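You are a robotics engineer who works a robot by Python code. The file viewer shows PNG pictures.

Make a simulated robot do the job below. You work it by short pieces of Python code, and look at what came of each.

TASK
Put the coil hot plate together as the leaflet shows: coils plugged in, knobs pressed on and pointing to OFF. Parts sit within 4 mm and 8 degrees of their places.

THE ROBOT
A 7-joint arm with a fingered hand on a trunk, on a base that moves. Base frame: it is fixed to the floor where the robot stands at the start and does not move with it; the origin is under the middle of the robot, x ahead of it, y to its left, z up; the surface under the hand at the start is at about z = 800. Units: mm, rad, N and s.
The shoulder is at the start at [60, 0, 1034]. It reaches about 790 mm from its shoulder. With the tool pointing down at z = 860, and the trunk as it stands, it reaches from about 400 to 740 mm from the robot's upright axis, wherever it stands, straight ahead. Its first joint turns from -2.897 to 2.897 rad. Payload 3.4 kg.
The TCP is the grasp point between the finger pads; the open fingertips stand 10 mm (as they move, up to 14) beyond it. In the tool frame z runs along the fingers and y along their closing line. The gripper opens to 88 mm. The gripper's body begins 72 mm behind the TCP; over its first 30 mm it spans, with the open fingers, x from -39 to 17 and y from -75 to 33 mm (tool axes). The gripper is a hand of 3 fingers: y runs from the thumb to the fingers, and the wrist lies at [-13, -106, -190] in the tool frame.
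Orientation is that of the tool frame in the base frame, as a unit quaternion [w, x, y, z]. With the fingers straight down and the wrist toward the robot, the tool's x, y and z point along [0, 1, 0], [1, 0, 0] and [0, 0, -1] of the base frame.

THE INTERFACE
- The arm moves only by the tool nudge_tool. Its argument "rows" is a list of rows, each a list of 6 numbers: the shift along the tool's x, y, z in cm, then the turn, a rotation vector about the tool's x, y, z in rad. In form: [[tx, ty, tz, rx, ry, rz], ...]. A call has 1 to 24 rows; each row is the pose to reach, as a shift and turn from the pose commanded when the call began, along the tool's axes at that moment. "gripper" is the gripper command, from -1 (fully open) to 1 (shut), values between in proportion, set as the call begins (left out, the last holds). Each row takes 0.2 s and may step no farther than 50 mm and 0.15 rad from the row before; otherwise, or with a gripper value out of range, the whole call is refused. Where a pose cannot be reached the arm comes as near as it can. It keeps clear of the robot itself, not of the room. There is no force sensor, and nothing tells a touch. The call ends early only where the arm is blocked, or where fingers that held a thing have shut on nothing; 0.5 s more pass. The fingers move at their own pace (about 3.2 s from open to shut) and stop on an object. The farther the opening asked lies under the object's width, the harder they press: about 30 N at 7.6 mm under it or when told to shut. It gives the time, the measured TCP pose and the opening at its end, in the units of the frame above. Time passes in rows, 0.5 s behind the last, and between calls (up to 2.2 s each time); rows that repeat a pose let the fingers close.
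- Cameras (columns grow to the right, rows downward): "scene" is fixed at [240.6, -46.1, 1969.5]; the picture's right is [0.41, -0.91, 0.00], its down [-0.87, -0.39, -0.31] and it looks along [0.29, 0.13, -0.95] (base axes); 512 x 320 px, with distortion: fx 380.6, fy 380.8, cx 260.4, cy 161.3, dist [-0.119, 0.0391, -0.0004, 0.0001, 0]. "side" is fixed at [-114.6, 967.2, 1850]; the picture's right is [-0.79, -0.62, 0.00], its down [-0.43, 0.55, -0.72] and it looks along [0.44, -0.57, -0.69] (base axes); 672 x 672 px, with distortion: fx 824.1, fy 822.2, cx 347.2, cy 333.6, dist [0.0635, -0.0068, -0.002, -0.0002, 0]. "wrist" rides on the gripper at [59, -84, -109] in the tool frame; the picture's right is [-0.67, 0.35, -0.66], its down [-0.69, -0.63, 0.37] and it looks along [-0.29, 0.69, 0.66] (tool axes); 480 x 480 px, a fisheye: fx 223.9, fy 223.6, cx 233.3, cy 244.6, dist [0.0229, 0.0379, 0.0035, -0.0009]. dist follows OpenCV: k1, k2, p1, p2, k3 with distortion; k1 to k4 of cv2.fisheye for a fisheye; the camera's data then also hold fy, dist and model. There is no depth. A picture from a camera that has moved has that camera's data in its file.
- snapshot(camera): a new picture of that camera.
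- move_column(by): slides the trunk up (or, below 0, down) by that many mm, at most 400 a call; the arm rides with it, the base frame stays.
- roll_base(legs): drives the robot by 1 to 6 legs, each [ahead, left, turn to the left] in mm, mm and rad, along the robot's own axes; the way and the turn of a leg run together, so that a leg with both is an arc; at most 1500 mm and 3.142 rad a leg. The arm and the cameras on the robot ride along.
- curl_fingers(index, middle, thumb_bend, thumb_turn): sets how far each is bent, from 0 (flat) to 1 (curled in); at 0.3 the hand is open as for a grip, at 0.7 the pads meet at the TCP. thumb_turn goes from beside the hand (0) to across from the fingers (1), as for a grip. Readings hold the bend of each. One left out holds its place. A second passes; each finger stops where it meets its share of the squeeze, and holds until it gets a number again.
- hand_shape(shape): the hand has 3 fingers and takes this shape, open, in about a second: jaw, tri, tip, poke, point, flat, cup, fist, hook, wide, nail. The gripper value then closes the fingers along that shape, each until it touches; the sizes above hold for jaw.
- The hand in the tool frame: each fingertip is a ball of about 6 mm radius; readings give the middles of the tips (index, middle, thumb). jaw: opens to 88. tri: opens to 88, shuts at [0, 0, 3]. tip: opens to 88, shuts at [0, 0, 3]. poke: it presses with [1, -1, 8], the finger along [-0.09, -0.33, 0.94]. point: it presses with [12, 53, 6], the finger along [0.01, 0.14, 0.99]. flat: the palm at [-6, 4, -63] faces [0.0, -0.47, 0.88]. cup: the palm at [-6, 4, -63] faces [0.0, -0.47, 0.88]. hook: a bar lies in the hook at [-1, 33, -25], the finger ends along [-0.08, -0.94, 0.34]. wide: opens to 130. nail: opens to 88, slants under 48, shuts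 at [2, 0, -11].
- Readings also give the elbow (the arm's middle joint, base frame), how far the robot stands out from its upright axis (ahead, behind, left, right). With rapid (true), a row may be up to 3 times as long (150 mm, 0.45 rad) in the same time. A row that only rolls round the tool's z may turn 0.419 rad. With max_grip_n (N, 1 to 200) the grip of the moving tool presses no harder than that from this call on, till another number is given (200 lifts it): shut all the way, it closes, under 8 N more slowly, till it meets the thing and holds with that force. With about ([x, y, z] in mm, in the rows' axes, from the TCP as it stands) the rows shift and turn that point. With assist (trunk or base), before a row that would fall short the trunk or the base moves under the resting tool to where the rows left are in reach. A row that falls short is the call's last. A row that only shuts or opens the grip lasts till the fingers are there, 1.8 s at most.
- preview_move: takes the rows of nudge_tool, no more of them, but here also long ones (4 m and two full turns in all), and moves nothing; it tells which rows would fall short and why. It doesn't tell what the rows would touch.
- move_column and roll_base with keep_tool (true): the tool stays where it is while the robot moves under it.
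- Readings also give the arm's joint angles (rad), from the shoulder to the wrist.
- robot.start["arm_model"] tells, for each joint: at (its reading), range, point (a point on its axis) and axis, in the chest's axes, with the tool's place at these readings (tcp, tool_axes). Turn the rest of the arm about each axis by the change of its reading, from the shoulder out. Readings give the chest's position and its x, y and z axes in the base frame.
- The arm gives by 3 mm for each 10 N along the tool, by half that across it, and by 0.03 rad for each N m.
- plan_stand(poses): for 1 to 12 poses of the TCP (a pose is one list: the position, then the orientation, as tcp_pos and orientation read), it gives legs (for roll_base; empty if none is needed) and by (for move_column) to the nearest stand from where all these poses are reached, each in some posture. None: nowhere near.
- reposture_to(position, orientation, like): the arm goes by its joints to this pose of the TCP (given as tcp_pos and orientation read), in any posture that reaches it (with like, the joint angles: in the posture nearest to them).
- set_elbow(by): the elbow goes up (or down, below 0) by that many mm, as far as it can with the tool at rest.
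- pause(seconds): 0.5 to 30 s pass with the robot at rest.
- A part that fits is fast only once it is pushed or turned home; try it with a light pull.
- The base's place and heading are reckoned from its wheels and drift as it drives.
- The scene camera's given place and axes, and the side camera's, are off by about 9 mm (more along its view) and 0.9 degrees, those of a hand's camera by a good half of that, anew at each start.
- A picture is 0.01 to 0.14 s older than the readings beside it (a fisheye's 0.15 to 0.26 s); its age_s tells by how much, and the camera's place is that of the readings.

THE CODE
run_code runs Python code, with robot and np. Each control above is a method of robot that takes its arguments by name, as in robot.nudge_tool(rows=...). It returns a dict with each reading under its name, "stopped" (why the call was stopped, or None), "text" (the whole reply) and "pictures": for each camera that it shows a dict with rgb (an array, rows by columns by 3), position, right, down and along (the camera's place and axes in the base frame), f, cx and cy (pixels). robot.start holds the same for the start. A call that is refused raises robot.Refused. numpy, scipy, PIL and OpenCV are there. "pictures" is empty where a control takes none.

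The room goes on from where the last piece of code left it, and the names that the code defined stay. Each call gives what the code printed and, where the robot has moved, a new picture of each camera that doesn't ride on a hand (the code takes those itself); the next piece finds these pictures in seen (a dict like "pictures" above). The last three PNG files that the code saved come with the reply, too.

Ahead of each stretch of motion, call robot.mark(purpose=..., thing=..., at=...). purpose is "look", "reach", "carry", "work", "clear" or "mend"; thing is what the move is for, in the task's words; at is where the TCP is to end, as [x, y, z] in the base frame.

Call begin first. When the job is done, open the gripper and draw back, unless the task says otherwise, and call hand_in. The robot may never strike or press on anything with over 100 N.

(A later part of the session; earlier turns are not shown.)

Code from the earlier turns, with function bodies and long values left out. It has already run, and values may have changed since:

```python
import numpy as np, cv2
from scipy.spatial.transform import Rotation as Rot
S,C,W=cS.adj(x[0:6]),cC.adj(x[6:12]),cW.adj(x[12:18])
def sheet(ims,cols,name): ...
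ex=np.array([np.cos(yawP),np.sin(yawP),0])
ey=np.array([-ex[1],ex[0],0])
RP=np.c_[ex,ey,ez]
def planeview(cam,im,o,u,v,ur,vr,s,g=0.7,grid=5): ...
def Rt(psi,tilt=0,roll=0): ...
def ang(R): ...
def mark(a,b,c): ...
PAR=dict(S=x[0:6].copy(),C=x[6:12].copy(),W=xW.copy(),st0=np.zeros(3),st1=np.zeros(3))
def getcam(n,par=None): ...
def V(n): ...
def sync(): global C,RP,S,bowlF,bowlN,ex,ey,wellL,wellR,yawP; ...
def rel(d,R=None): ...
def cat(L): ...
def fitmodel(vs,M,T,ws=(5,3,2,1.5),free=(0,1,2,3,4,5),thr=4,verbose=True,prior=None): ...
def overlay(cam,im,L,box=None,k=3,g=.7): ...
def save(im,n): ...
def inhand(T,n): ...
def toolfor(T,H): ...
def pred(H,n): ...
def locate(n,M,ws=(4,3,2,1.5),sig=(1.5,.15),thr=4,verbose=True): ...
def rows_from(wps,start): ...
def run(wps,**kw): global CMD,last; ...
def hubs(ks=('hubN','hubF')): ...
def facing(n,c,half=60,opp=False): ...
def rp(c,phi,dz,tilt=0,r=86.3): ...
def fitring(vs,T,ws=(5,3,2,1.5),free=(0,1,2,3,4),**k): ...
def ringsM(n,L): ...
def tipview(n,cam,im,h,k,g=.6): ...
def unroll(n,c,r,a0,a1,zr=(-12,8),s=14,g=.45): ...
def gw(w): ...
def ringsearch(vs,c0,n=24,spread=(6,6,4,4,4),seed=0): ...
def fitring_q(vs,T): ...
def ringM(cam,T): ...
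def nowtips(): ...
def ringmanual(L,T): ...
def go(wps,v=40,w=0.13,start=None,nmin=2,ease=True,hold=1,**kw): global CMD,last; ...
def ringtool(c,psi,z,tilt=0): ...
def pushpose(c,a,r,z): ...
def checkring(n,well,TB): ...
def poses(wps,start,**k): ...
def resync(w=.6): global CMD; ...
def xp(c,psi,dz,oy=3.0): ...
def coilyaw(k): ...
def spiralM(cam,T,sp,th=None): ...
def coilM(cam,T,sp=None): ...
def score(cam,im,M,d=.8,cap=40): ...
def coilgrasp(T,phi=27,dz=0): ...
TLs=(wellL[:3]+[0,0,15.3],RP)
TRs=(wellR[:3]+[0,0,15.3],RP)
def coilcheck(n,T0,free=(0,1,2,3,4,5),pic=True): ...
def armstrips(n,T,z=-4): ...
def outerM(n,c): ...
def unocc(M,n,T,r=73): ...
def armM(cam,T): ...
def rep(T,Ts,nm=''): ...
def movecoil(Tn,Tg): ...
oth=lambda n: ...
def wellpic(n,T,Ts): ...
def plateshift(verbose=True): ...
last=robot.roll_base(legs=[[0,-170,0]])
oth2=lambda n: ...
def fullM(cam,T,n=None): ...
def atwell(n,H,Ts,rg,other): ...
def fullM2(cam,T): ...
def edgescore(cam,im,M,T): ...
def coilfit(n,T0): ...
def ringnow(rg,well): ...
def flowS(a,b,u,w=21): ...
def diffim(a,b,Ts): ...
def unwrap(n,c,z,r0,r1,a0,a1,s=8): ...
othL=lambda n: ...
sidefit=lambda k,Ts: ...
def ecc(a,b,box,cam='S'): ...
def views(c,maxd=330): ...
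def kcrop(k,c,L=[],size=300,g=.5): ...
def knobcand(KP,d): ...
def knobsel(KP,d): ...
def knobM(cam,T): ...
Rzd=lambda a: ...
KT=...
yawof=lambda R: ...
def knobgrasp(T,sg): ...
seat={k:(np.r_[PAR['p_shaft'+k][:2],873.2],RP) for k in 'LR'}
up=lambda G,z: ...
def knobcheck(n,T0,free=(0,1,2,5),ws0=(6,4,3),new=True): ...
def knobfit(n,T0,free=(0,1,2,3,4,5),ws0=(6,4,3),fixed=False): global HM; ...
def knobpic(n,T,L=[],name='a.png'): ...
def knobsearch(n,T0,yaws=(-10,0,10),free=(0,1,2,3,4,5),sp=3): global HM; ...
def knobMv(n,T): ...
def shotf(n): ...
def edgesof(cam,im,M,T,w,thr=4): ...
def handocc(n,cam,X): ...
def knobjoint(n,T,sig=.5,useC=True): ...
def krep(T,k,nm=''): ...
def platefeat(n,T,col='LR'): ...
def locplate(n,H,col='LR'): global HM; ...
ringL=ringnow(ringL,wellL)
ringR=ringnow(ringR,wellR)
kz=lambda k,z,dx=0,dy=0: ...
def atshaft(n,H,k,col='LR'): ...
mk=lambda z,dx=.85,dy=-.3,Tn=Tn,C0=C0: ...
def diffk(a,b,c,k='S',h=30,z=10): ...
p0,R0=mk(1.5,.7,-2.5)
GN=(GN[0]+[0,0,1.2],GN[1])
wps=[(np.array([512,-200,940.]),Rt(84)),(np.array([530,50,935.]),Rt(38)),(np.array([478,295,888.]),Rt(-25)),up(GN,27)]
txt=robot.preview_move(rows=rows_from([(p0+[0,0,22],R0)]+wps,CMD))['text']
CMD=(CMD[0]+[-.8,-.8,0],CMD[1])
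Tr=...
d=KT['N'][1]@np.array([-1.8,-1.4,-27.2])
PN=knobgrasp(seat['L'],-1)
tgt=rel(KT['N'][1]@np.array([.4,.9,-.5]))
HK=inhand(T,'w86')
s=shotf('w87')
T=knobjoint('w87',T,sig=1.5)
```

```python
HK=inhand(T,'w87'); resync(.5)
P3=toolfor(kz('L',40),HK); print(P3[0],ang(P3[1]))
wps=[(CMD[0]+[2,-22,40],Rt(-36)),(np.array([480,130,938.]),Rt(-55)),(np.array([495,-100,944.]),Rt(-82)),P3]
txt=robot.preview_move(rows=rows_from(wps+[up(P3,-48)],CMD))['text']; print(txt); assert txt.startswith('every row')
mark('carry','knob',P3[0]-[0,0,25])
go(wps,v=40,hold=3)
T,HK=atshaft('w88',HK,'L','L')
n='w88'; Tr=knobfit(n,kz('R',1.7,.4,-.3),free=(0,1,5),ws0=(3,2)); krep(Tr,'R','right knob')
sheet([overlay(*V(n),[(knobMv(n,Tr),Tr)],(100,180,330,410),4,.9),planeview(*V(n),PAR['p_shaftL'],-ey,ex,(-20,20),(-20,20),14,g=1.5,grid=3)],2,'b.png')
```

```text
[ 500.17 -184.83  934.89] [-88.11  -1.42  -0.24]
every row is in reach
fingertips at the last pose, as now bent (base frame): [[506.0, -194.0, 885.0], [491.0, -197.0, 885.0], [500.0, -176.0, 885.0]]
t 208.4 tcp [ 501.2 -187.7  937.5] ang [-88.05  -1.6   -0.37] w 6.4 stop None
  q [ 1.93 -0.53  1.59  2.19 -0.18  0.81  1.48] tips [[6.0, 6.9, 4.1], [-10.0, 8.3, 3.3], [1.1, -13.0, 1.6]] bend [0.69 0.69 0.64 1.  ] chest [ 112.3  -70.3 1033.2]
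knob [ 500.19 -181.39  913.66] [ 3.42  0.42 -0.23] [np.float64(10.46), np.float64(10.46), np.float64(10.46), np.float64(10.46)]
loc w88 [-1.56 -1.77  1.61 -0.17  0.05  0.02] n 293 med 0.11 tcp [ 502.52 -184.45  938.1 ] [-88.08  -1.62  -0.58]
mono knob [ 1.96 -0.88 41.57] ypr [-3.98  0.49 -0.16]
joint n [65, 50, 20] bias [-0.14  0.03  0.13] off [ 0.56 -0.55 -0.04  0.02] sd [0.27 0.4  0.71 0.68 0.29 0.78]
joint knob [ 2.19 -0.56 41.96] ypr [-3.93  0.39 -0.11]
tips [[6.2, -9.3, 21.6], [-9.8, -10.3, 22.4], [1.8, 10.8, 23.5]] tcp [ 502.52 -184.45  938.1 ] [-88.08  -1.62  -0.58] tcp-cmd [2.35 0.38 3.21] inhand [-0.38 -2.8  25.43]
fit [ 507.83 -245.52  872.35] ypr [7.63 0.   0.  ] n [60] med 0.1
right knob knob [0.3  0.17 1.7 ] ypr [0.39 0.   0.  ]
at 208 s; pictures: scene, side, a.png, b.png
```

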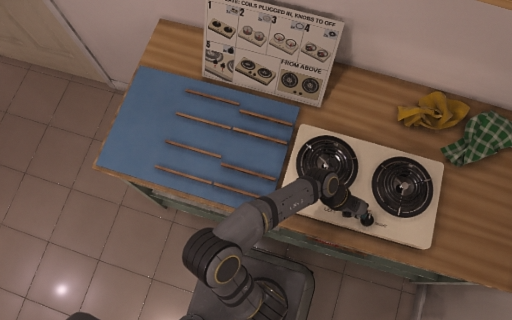

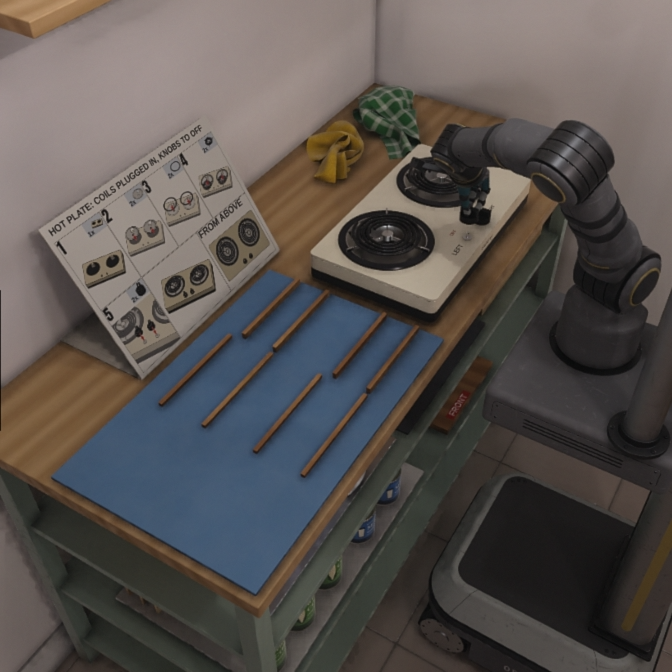

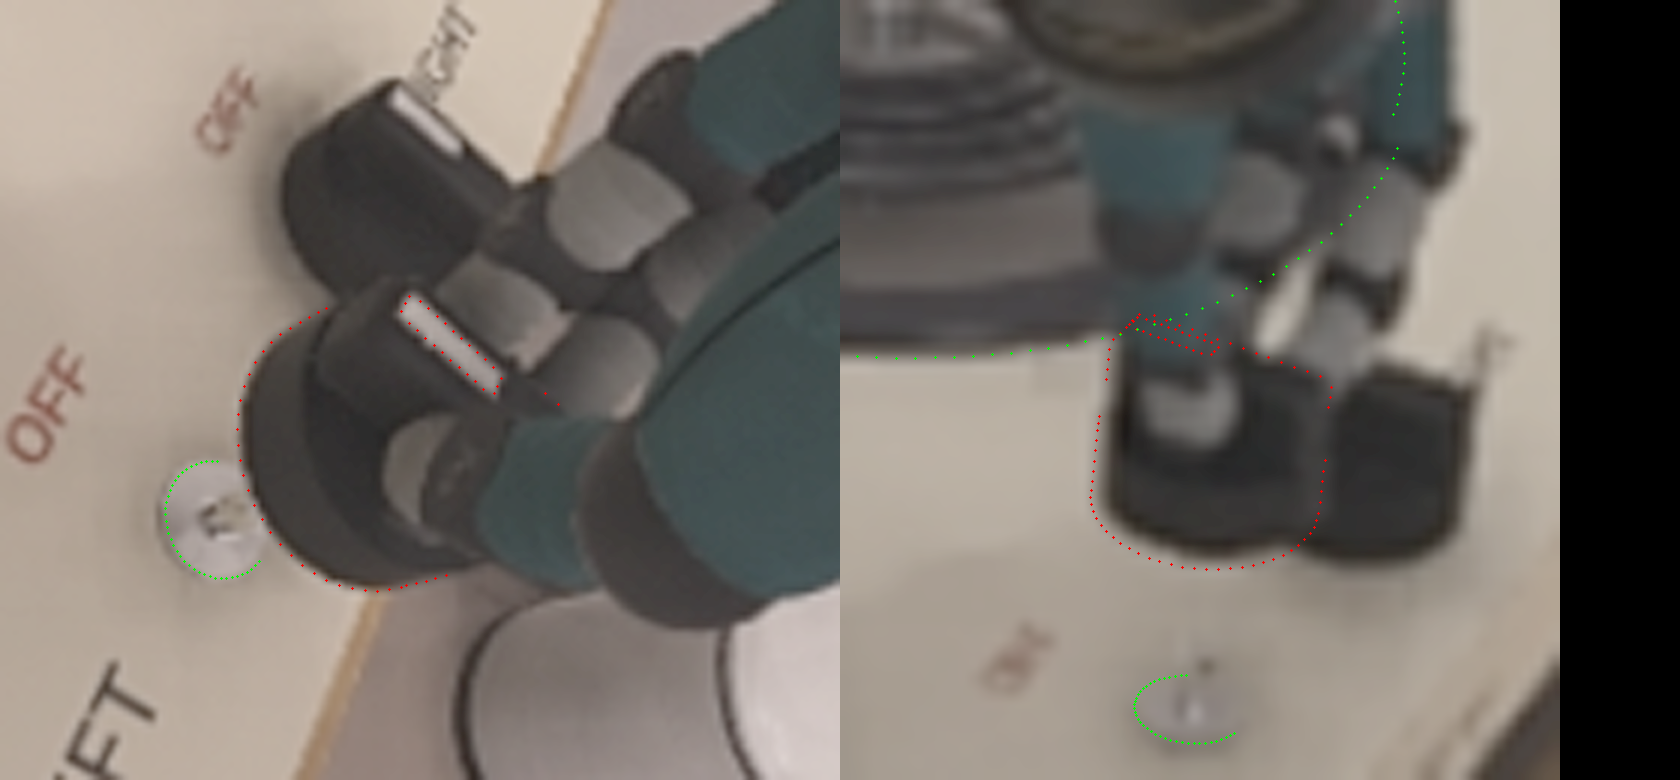

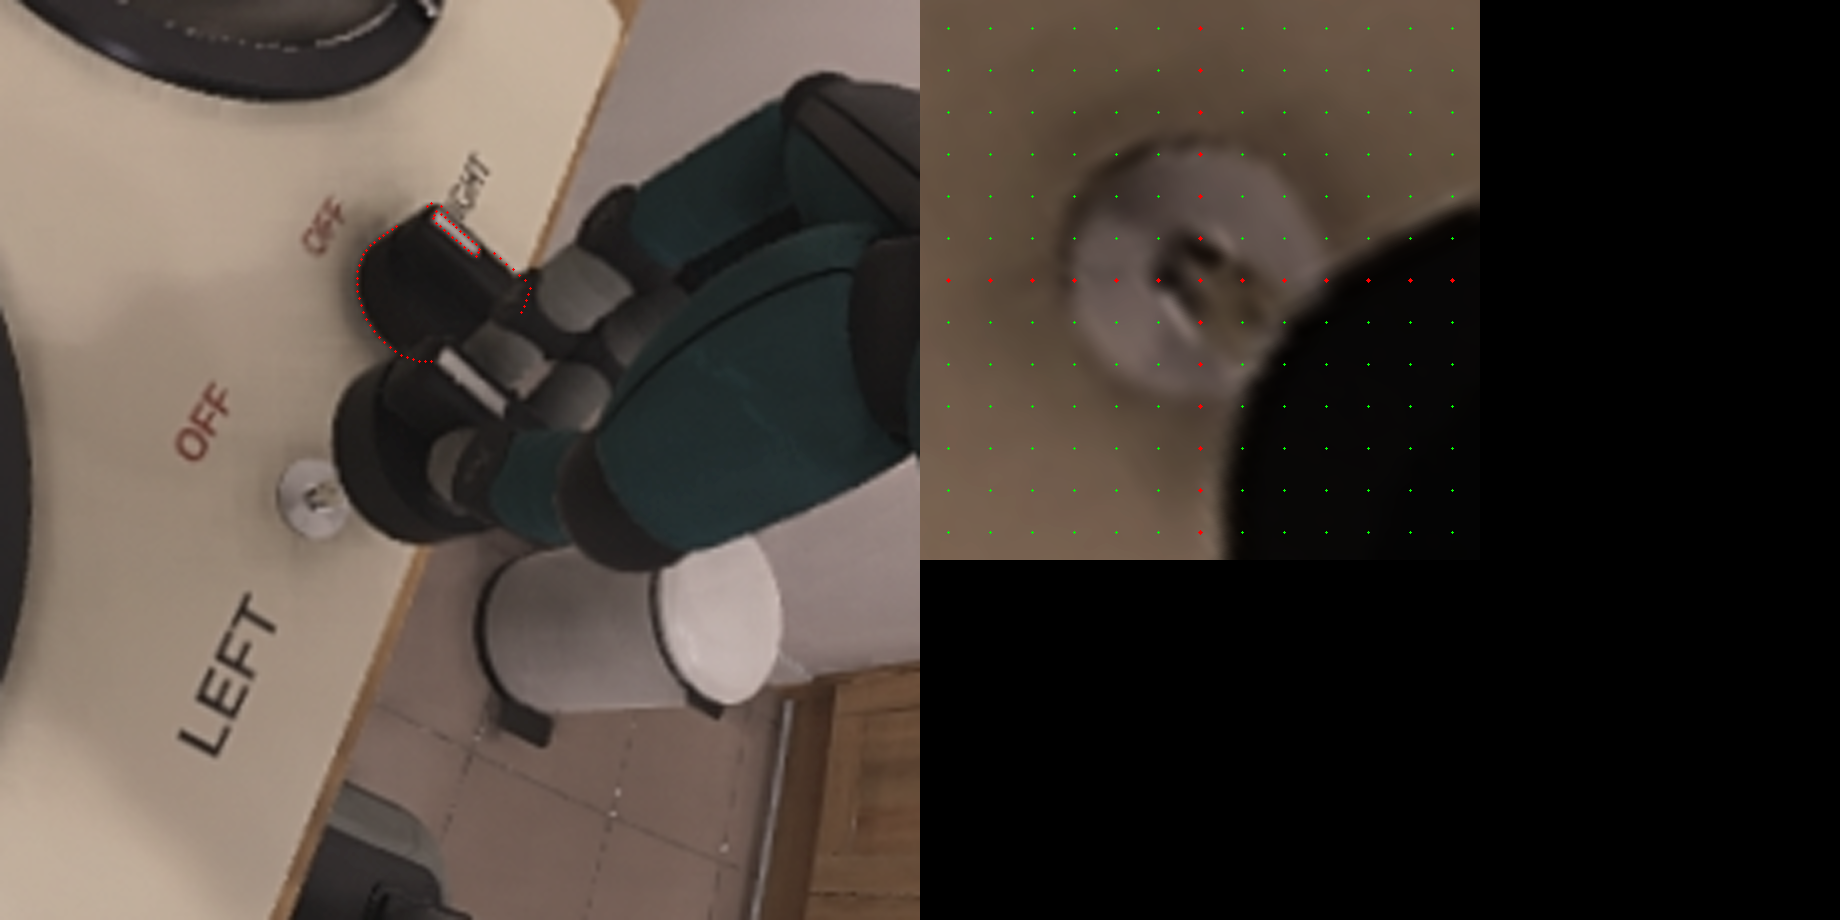

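```python
tgt=movecoil(T,kz('L',19,1.0,.1)); print(tgt[0]-CMD[0],ang(tgt[1]))
mark('carry','knob',tgt[0])
go([(tgt[0]+[0,0,11],tgt[1]),tgt],v=9,hold=3)
T,HK=atshaft('w89',HK,'L','L')
Tr=knobfit('w89',kz('R',1.7,.4,-.3),free=(0,1,5),ws0=(3,2)); krep(Tr,'R','right knob')
```

```text
[ -1.24   0.34 -22.98] [-84.19  -1.3    0.14]
t 209.9 tcp [ 499.8 -188.6  913.8] ang [-84.5   -1.61   0.15] w 6.8 stop None
  q [ 1.97 -0.54  1.65  2.25 -0.19  0.68  1.47] tips [[6.0, 6.9, 4.1], [-10.0, 8.3, 3.3], [-0.2, -12.0, 1.6]] bend [0.69 0.69 0.64 1.  ] chest [ 112.3  -70.3 1033.2]
knob [ 498.86 -182.36  889.93] [ 7.64  0.04 -0.16] [np.float64(8.97), np.float64(8.97), np.float64(8.97), np.float64(8.97)]
loc w89 [-1.34 -2.15  0.77 -0.06  0.1   0.02] n 257 med 0.1 tcp [ 501.68 -185.84  914.47] [-84.52  -1.55  -0.03]
mono knob [ 1.06 -1.64 18.85] ypr [ 0.3   0.11 -0.2 ]
joint n [60, 52, 18] bias [ 0.01 -0.09 -0.11] off [ 0.2  -0.14 -0.    0.02] sd [0.2  0.36 0.53 0.61 0.27 0.82]
joint knob [ 1.02 -1.71 18.67] ypr [0.77 0.02 0.05]
tips [[6.2, -9.5, 21.2], [-9.8, -10.2, 22.1], [0.9, 9.7, 23.2]] tcp [ 501.68 -185.84  914.47] [-84.52  -1.55  -0.03] tcp-cmd [ 2.75 -1.34  2.56] inhand [-0.65 -2.9  25.08]
fit [ 508.01 -245.63  872.35] ypr [7.62 0.   0.  ] n [59] med 0.09
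right knob knob [0.47 0.04 1.7 ] ypr [0.38 0.   0.  ]
at 210 s; pictures: scene, side, a.png
```

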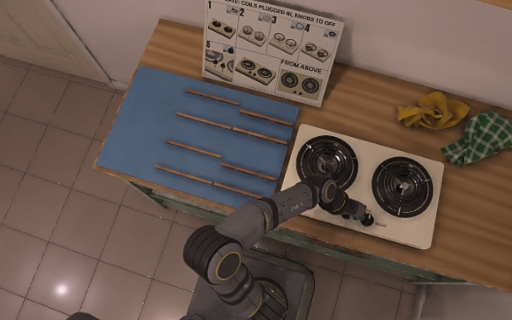

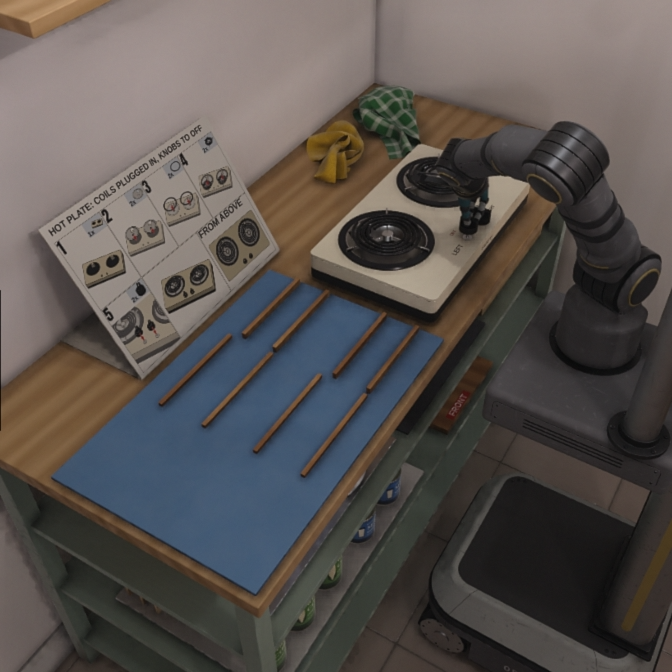

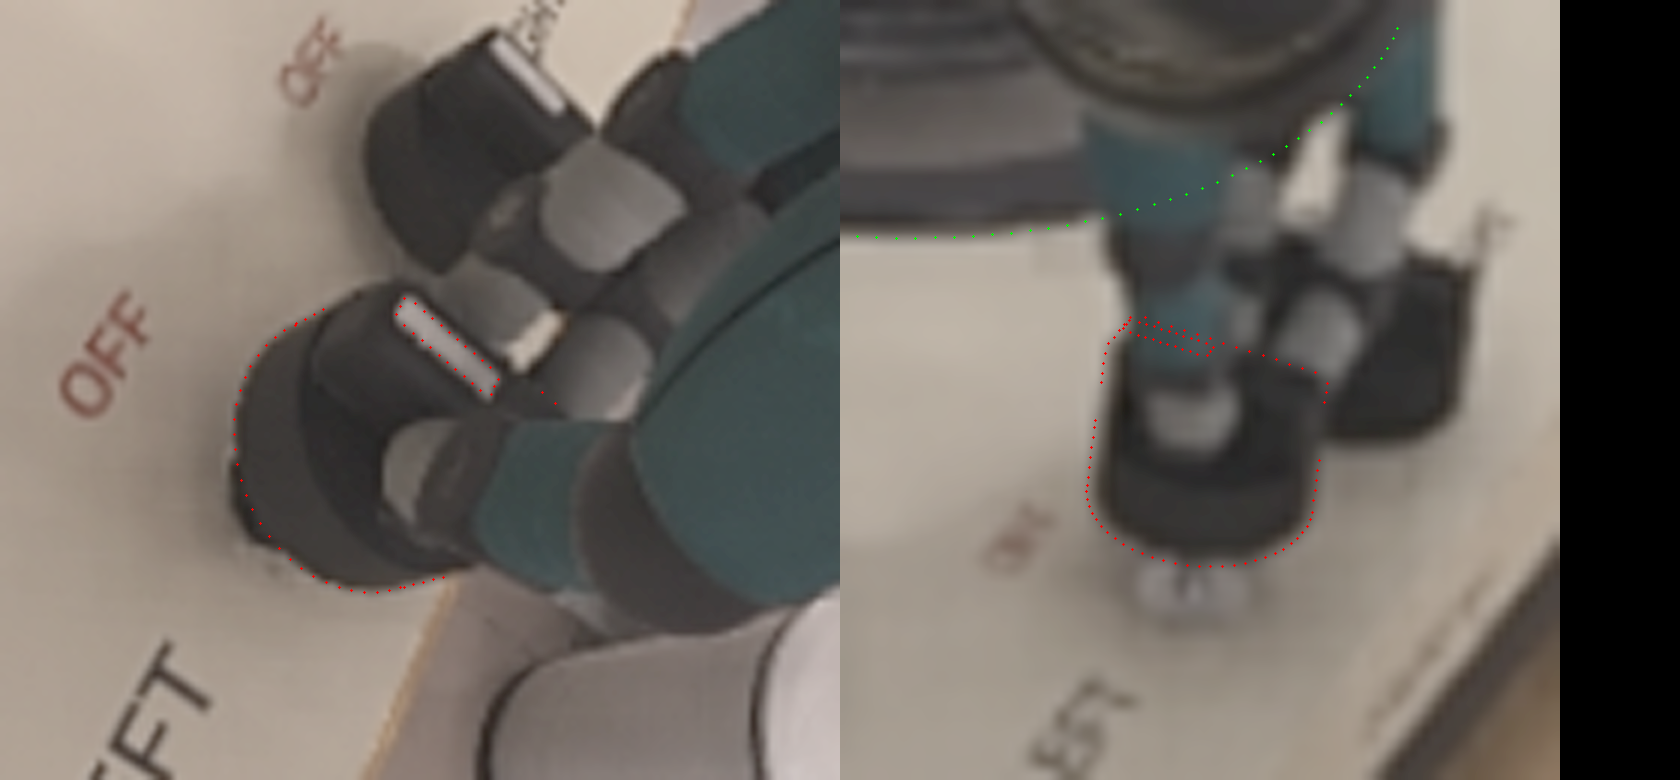

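```python
Tn=(T[0],RP@Rzd(.3)); C0=CMD
mk=lambda z,dx=.6,dy=-.1,Tn=Tn,C0=C0:(kz('L',z,dx,dy)[0]+RP@Tn[1].T@(C0[0]-Tn[0]),RP@Tn[1].T@C0[1])
mark('work','knob',mk(1.7)[0])
run([mk(z) for z in (18.2,17,15,12.5,10,8,8)])
T,HK=atshaft('w90',HK,'L','')
```

```text
t 211.8 tcp [ 498.2 -186.2  904. ] ang [-84.5   -1.49   0.04] w 6.8 stop None
  q [ 2.   -0.56  1.69  2.26 -0.17  0.65  1.49] tips [[6.0, 6.9, 4.1], [-10.0, 8.3, 3.3], [-0.2, -12.0, 1.6]] bend [0.69 0.69 0.64 1.  ] chest [ 112.3  -70.4 1033.2]
knob [ 497.49 -181.38  879.38] [ 8.28  0.52 -0.51] [np.float64(8.1), np.float64(8.08), np.float64(8.08), np.float64(8.08)]
loc w90 [-2.41 -1.88  1.05 -0.11  0.05  0.03] n 248 med 0.11 tcp [ 501.01 -183.69  903.33] [-84.53  -1.56  -0.07]
mono knob [ 0.3  -0.01  7.18] ypr [ 0.93  0.57 -0.48]
joint n [65, 52, 18] bias [-0.11 -0.11 -0.04] off [ 0.22 -0.09 -0.01  0.02] sd [0.18 0.32 0.49 0.6  0.25 0.81]
joint knob [0.51 0.29 7.6 ] ypr [ 1.45  0.51 -0.42]
tips [[6.1, -9.5, 21.1], [-10.0, -10.0, 21.9], [0.9, 9.7, 23.2]] tcp [ 501.01 -183.69  903.33] [-84.53  -1.56  -0.07] tcp-cmd [ 2.72 -0.75  2.08] inhand [-0.76 -2.69 25.01]
at 212 s; pictures: scene, side, a.png
```

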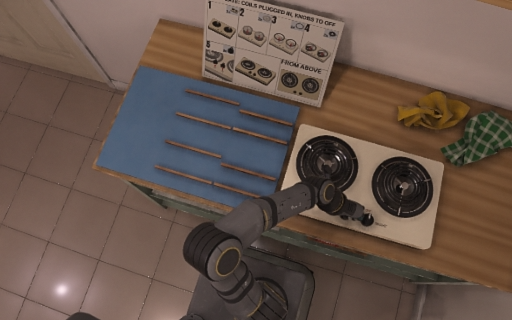

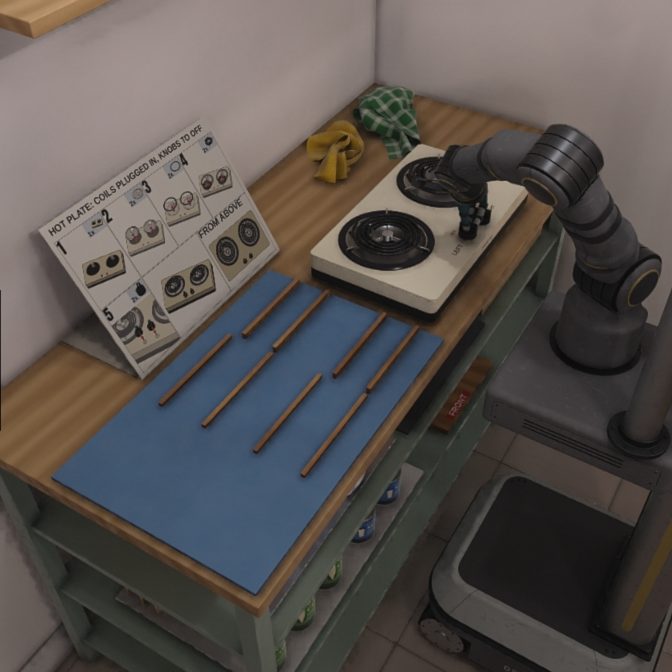

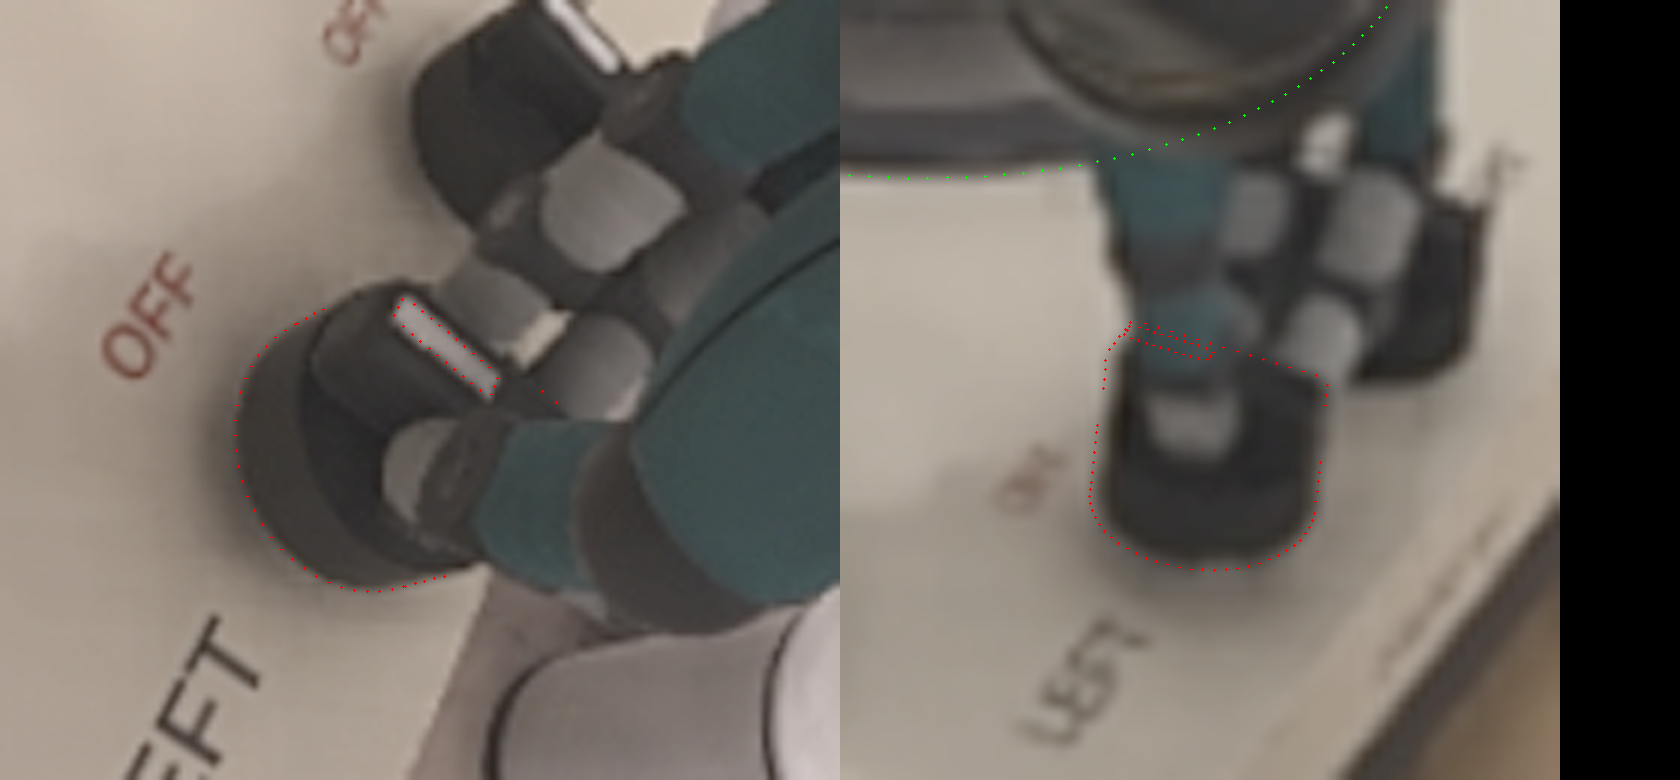

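```python
mark('work','knob',mk(1.7)[0])
run([mk(z) for z in (5.5,3,.5,-2,-3.8,-5,-5,-5)])
T,HK=atshaft('w91',(HK[0]-[0,0,1],HK[1]),'L','')
```

```text
t 213.4 tcp [ 499.2 -186.4  896.5] ang [-84.5   -1.5    0.27] w 7.2 stop None
  q [ 2.04 -0.56  1.74  2.27 -0.18  0.62  1.51] tips [[6.0, 6.0, 2.7], [-10.0, 8.3, 3.3], [-0.2, -12.0, 1.6]] bend [0.69 0.69 0.63 1.  ] chest [ 111.5  -69.1 1035.1]
knob [ 496.73 -180.66  873.27] [ 7.71 -0.33  0.45] [np.float64(8.67), np.float64(8.67), np.float64(8.67), np.float64(8.67)]
loc w91 [-2.64 -2.84  2.18 -0.13  0.04  0.03] n 237 med 0.1 tcp [ 500.88 -184.7   895.8 ] [-84.54  -1.5    0.18]
mono knob [ 0.1  -0.47  0.53] ypr [ 0.35 -0.28  0.51]
joint n [64, 52, 17] bias [-0.08 -0.15 -0.1 ] off [ 0.18 -0.26 -0.01  0.01] sd [0.2  0.36 0.56 0.61 0.25 0.81]
joint knob [ 0.32 -0.18  1.02] ypr [ 0.72 -0.24  0.45]
tips [[6.4, -8.7, 21.6], [-9.6, -10.3, 21.1], [1.0, 9.6, 22.1]] tcp [ 500.88 -184.7   895.8 ] [-84.54  -1.5    0.18] tcp-cmd [ 2.58 -1.76  7.55] inhand [-0.8  -3.16 24.05]
at 213 s; pictures: scene, side, a.png
```

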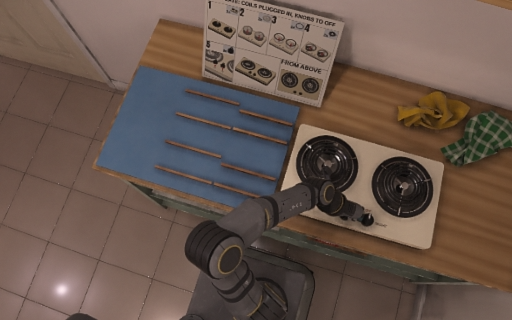

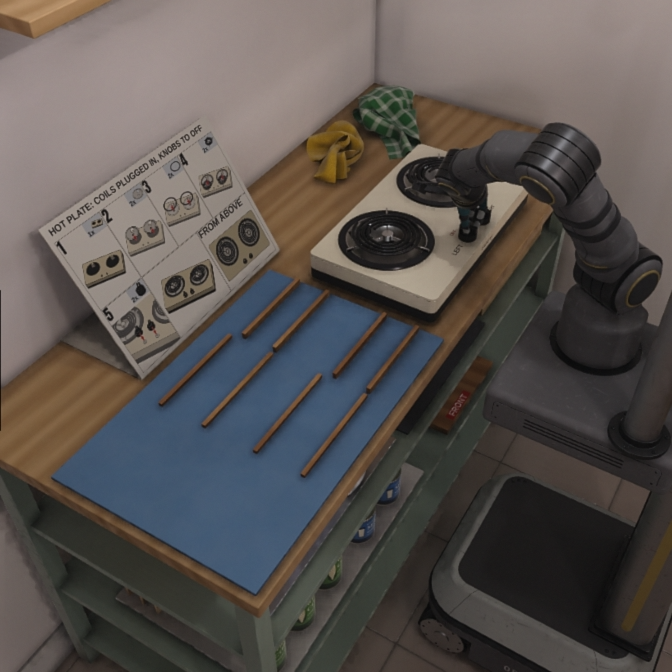

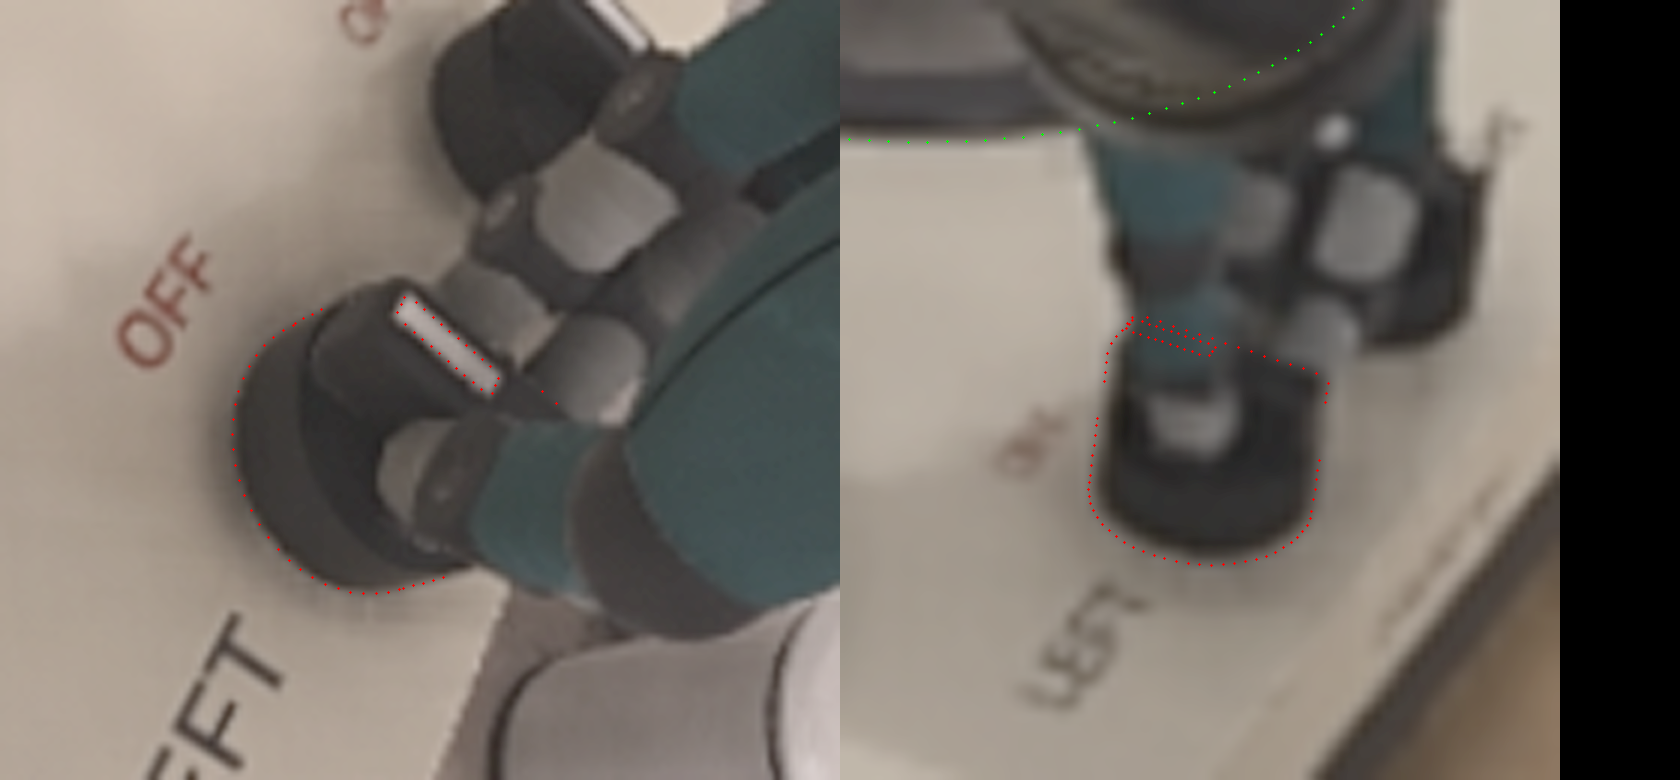

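```python
mark('work','knob',mk(3.8)[0])
run([mk(z) for z in (-1.5,1.5,3.8,3.8,3.8)])
T,HK=atshaft('w92',(HK[0]+[0,0,.7],HK[1]),'L','')
sheet([diffk('w91','w92',T[0]),diffk('w91','w92',T[0],'C',20,15)],2,'b.png')
```

```text
t 214.5 tcp [ 498.8 -188.3  897.4] ang [-84.5   -1.49   0.04] w 7.1 stop None
  q [ 2.03 -0.55  1.73  2.27 -0.18  0.63  1.51] tips [[6.0, 6.0, 2.7], [-10.0, 8.3, 3.3], [0.1, -13.4, 1.5]] bend [0.69 0.69 0.63 1.  ] chest [ 113.   -69.5 1033.8]
knob [ 498.17 -181.38  872.92] [ 8.21 -0.03 -0.07] [np.float64(8.35), np.float64(8.35), np.float64(8.35), np.float64(8.33)]
loc w92 [-1.6  -1.88  0.8  -0.17  0.08  0.01] n 237 med 0.1 tcp [ 500.81 -184.92  897.02] [-84.54  -1.51  -0.03]
mono knob [ 0.34 -0.07  1.44] ypr [ 0.82  0.07 -0.01]
joint n [66, 52, 18] bias [-0.1  -0.14 -0.04] off [ 0.31 -0.13  0.    0.02] sd [0.2  0.35 0.55 0.63 0.3  0.79]
joint knob [0.46 0.14 1.59] ypr [ 1.19 -0.    0.23]
tips [[6.0, -9.4, 22.3], [-10.1, -10.8, 21.7], [1.1, 10.3, 22.9]] tcp [ 500.81 -184.92  897.02] [-84.54  -1.51  -0.03] tcp-cmd [ 2.51 -1.98 -0.03] inhand [-0.5  -3.71 24.68]
at 215 s; pictures: scene, side, a.png, b.png
```

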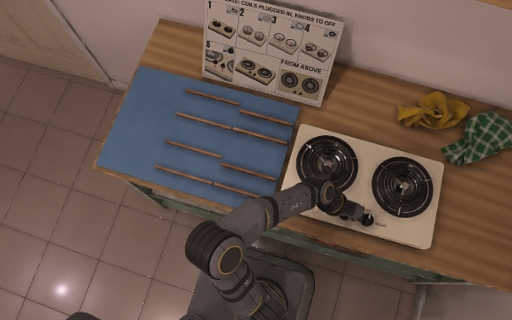

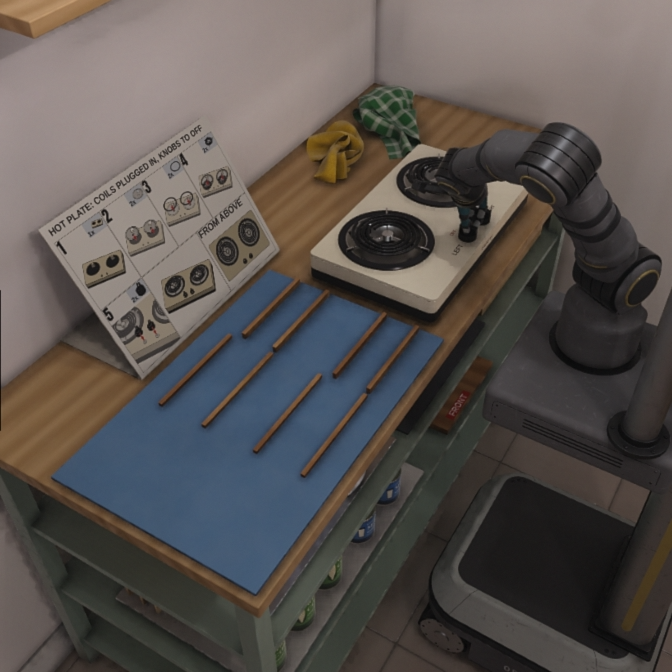

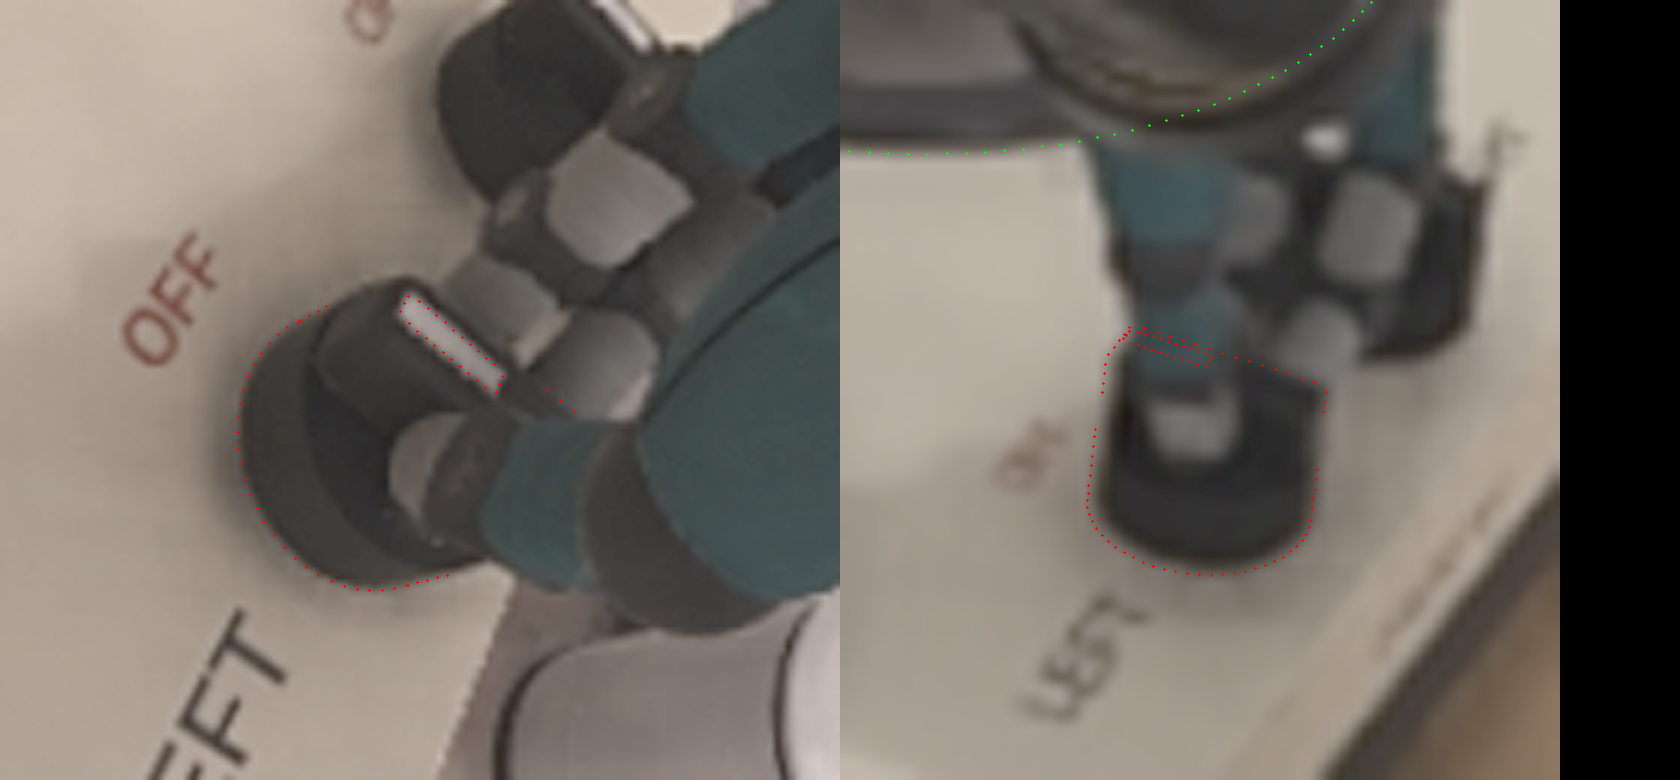

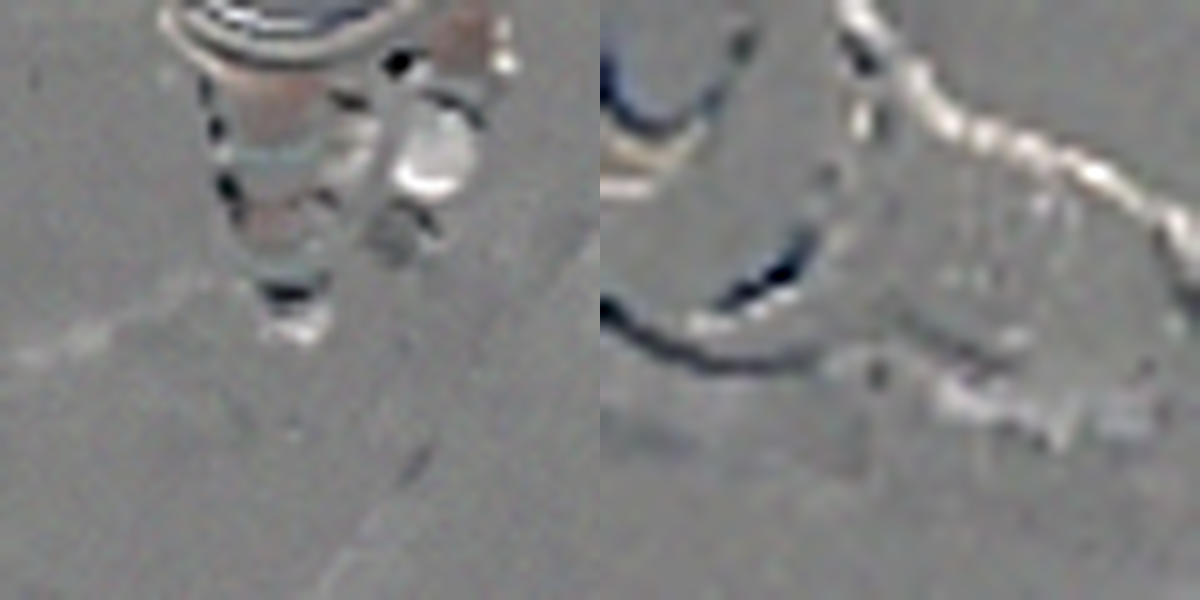

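```python
p0,R0=mk(1.5,.6,1.2)
wps=[(p0+[-6,14,70],R0),(np.array([445,-40,1040.]),Rt(-75))]
txt=robot.preview_move(rows=rows_from(wps,CMD))['text']; print(txt); assert txt.startswith('every row')
mark('clear','knob',wps[-1][0])
run([(p0+[0,0,z],R0) for z in [0,0,1,4,12,22]],gripper=gw(29))
assert last['grip_width']>23 and not last['stopped']
go(wps,v=30,hold=2,gripper=-1.0,max_grip_n=200)
n='w93'; s=shotf(n); Sa,Ca=s['S'],s['C']
for Ts in (TLs,TRs): rep(fitmodel([(S,Sa,coilM(S,Ts)),(C,Ca,coilM(C,Ts))],None,Ts,ws=(2,1.5),free=(0,1,2),verbose=False),Ts,'coil')
ringL=ringnow(ringL,wellL); ringR=ringnow(ringR,wellR)
locate(n,cat([unocc(outerM(n,ringL),n,TLs),unocc(outerM(n,ringR),n,TRs)]),sig=(2,.15))
for k in 'LR':
    T0=kz(k,1.7,.4,0); krep(fitmodel([(S,Sa,knobM(S,T0)),(C,Ca,knobM(C,T0)),(*V(n),knobM(getcam(n),T0))],None,T0,ws=(2,1.5,1.2),free=(0,1,2,5),verbose=False),k,k)
sheet([overlay(S,Sa,[],(300,130,545,330),4,.8),overlay(C,Ca,[],(270,115,455,255),5,.8)],2,'a.png'); save(overlay(*V(n),[],None,2,.8),'b.png')
sheet([diffim('w75','w93',TLs),diffim('w75','w93',TRs),diffk('w92','w93',kz('L',2)[0]),diffk('w83','w93',kz('R',2)[0])],2,'c.png')
```

```text
every row is in reach
fingertips at the last pose, as now bent (base frame): [[452.0, -47.0, 1038.0], [438.0, -53.0, 1038.0], [442.0, -31.0, 1039.0]]
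t 216.3 tcp [ 498.6 -186.5  918.2] ang [-84.5   -1.5    0.16] w 29.1 stop None
  q [ 1.94 -0.52  1.63  2.25 -0.21  0.69  1.49] tips [[4.9, 20.4, 3.1], [-10.5, 21.1, 2.8], [0.7, -21.3, 1.5]] bend [0.57 0.57 0.57 1.  ] chest [ 112.8  -69.5 1033.9]
t 219.0 tcp [ 443.6  -42.9 1038.5] ang [-75.18  -0.14   0.21] w 129.9 stop None
  q [ 1.23 -1.01  1.01  2.19  0.26  1.26  1.04] tips [[5.1, 69.8, -11.4], [-9.4, 70.7, -11.3], [0.8, -71.0, -12.8]] bend [0.13 0.15 0.   1.  ] chest [ 112.5  -69.2 1033.6]
coil hub [0.02 0.09 1.02] tip [0.02 0.09 1.02] ypr [0. 0. 0.] armz [1.02 1.02 1.02]
coil hub [ 1.01 -1.34 -0.44] tip [ 1.01 -1.34 -0.44] ypr [0. 0. 0.] armz [-0.44 -0.44 -0.44]
ring then [1.45 0.37 4.5 ] now [2.38 1.08 4.5 ]
ring then [-1.    0.57  4.4 ] now [0.93 0.13 4.4 ]
loc w93 [-0.35 -2.49  2.6   0.07  0.22  0.18] n 359 med 0.1 tcp [ 445.39  -43.34 1038.8 ] [-75.31  -0.46   0.17]
L knob [ 0.24 -0.72  1.55] ypr [6.81 0.   0.  ]
R knob [ 0.49 -0.8   1.24] ypr [5.86 0.   0.  ]
at 219 s; pictures: scene, side, a.png, b.png, c.png
```

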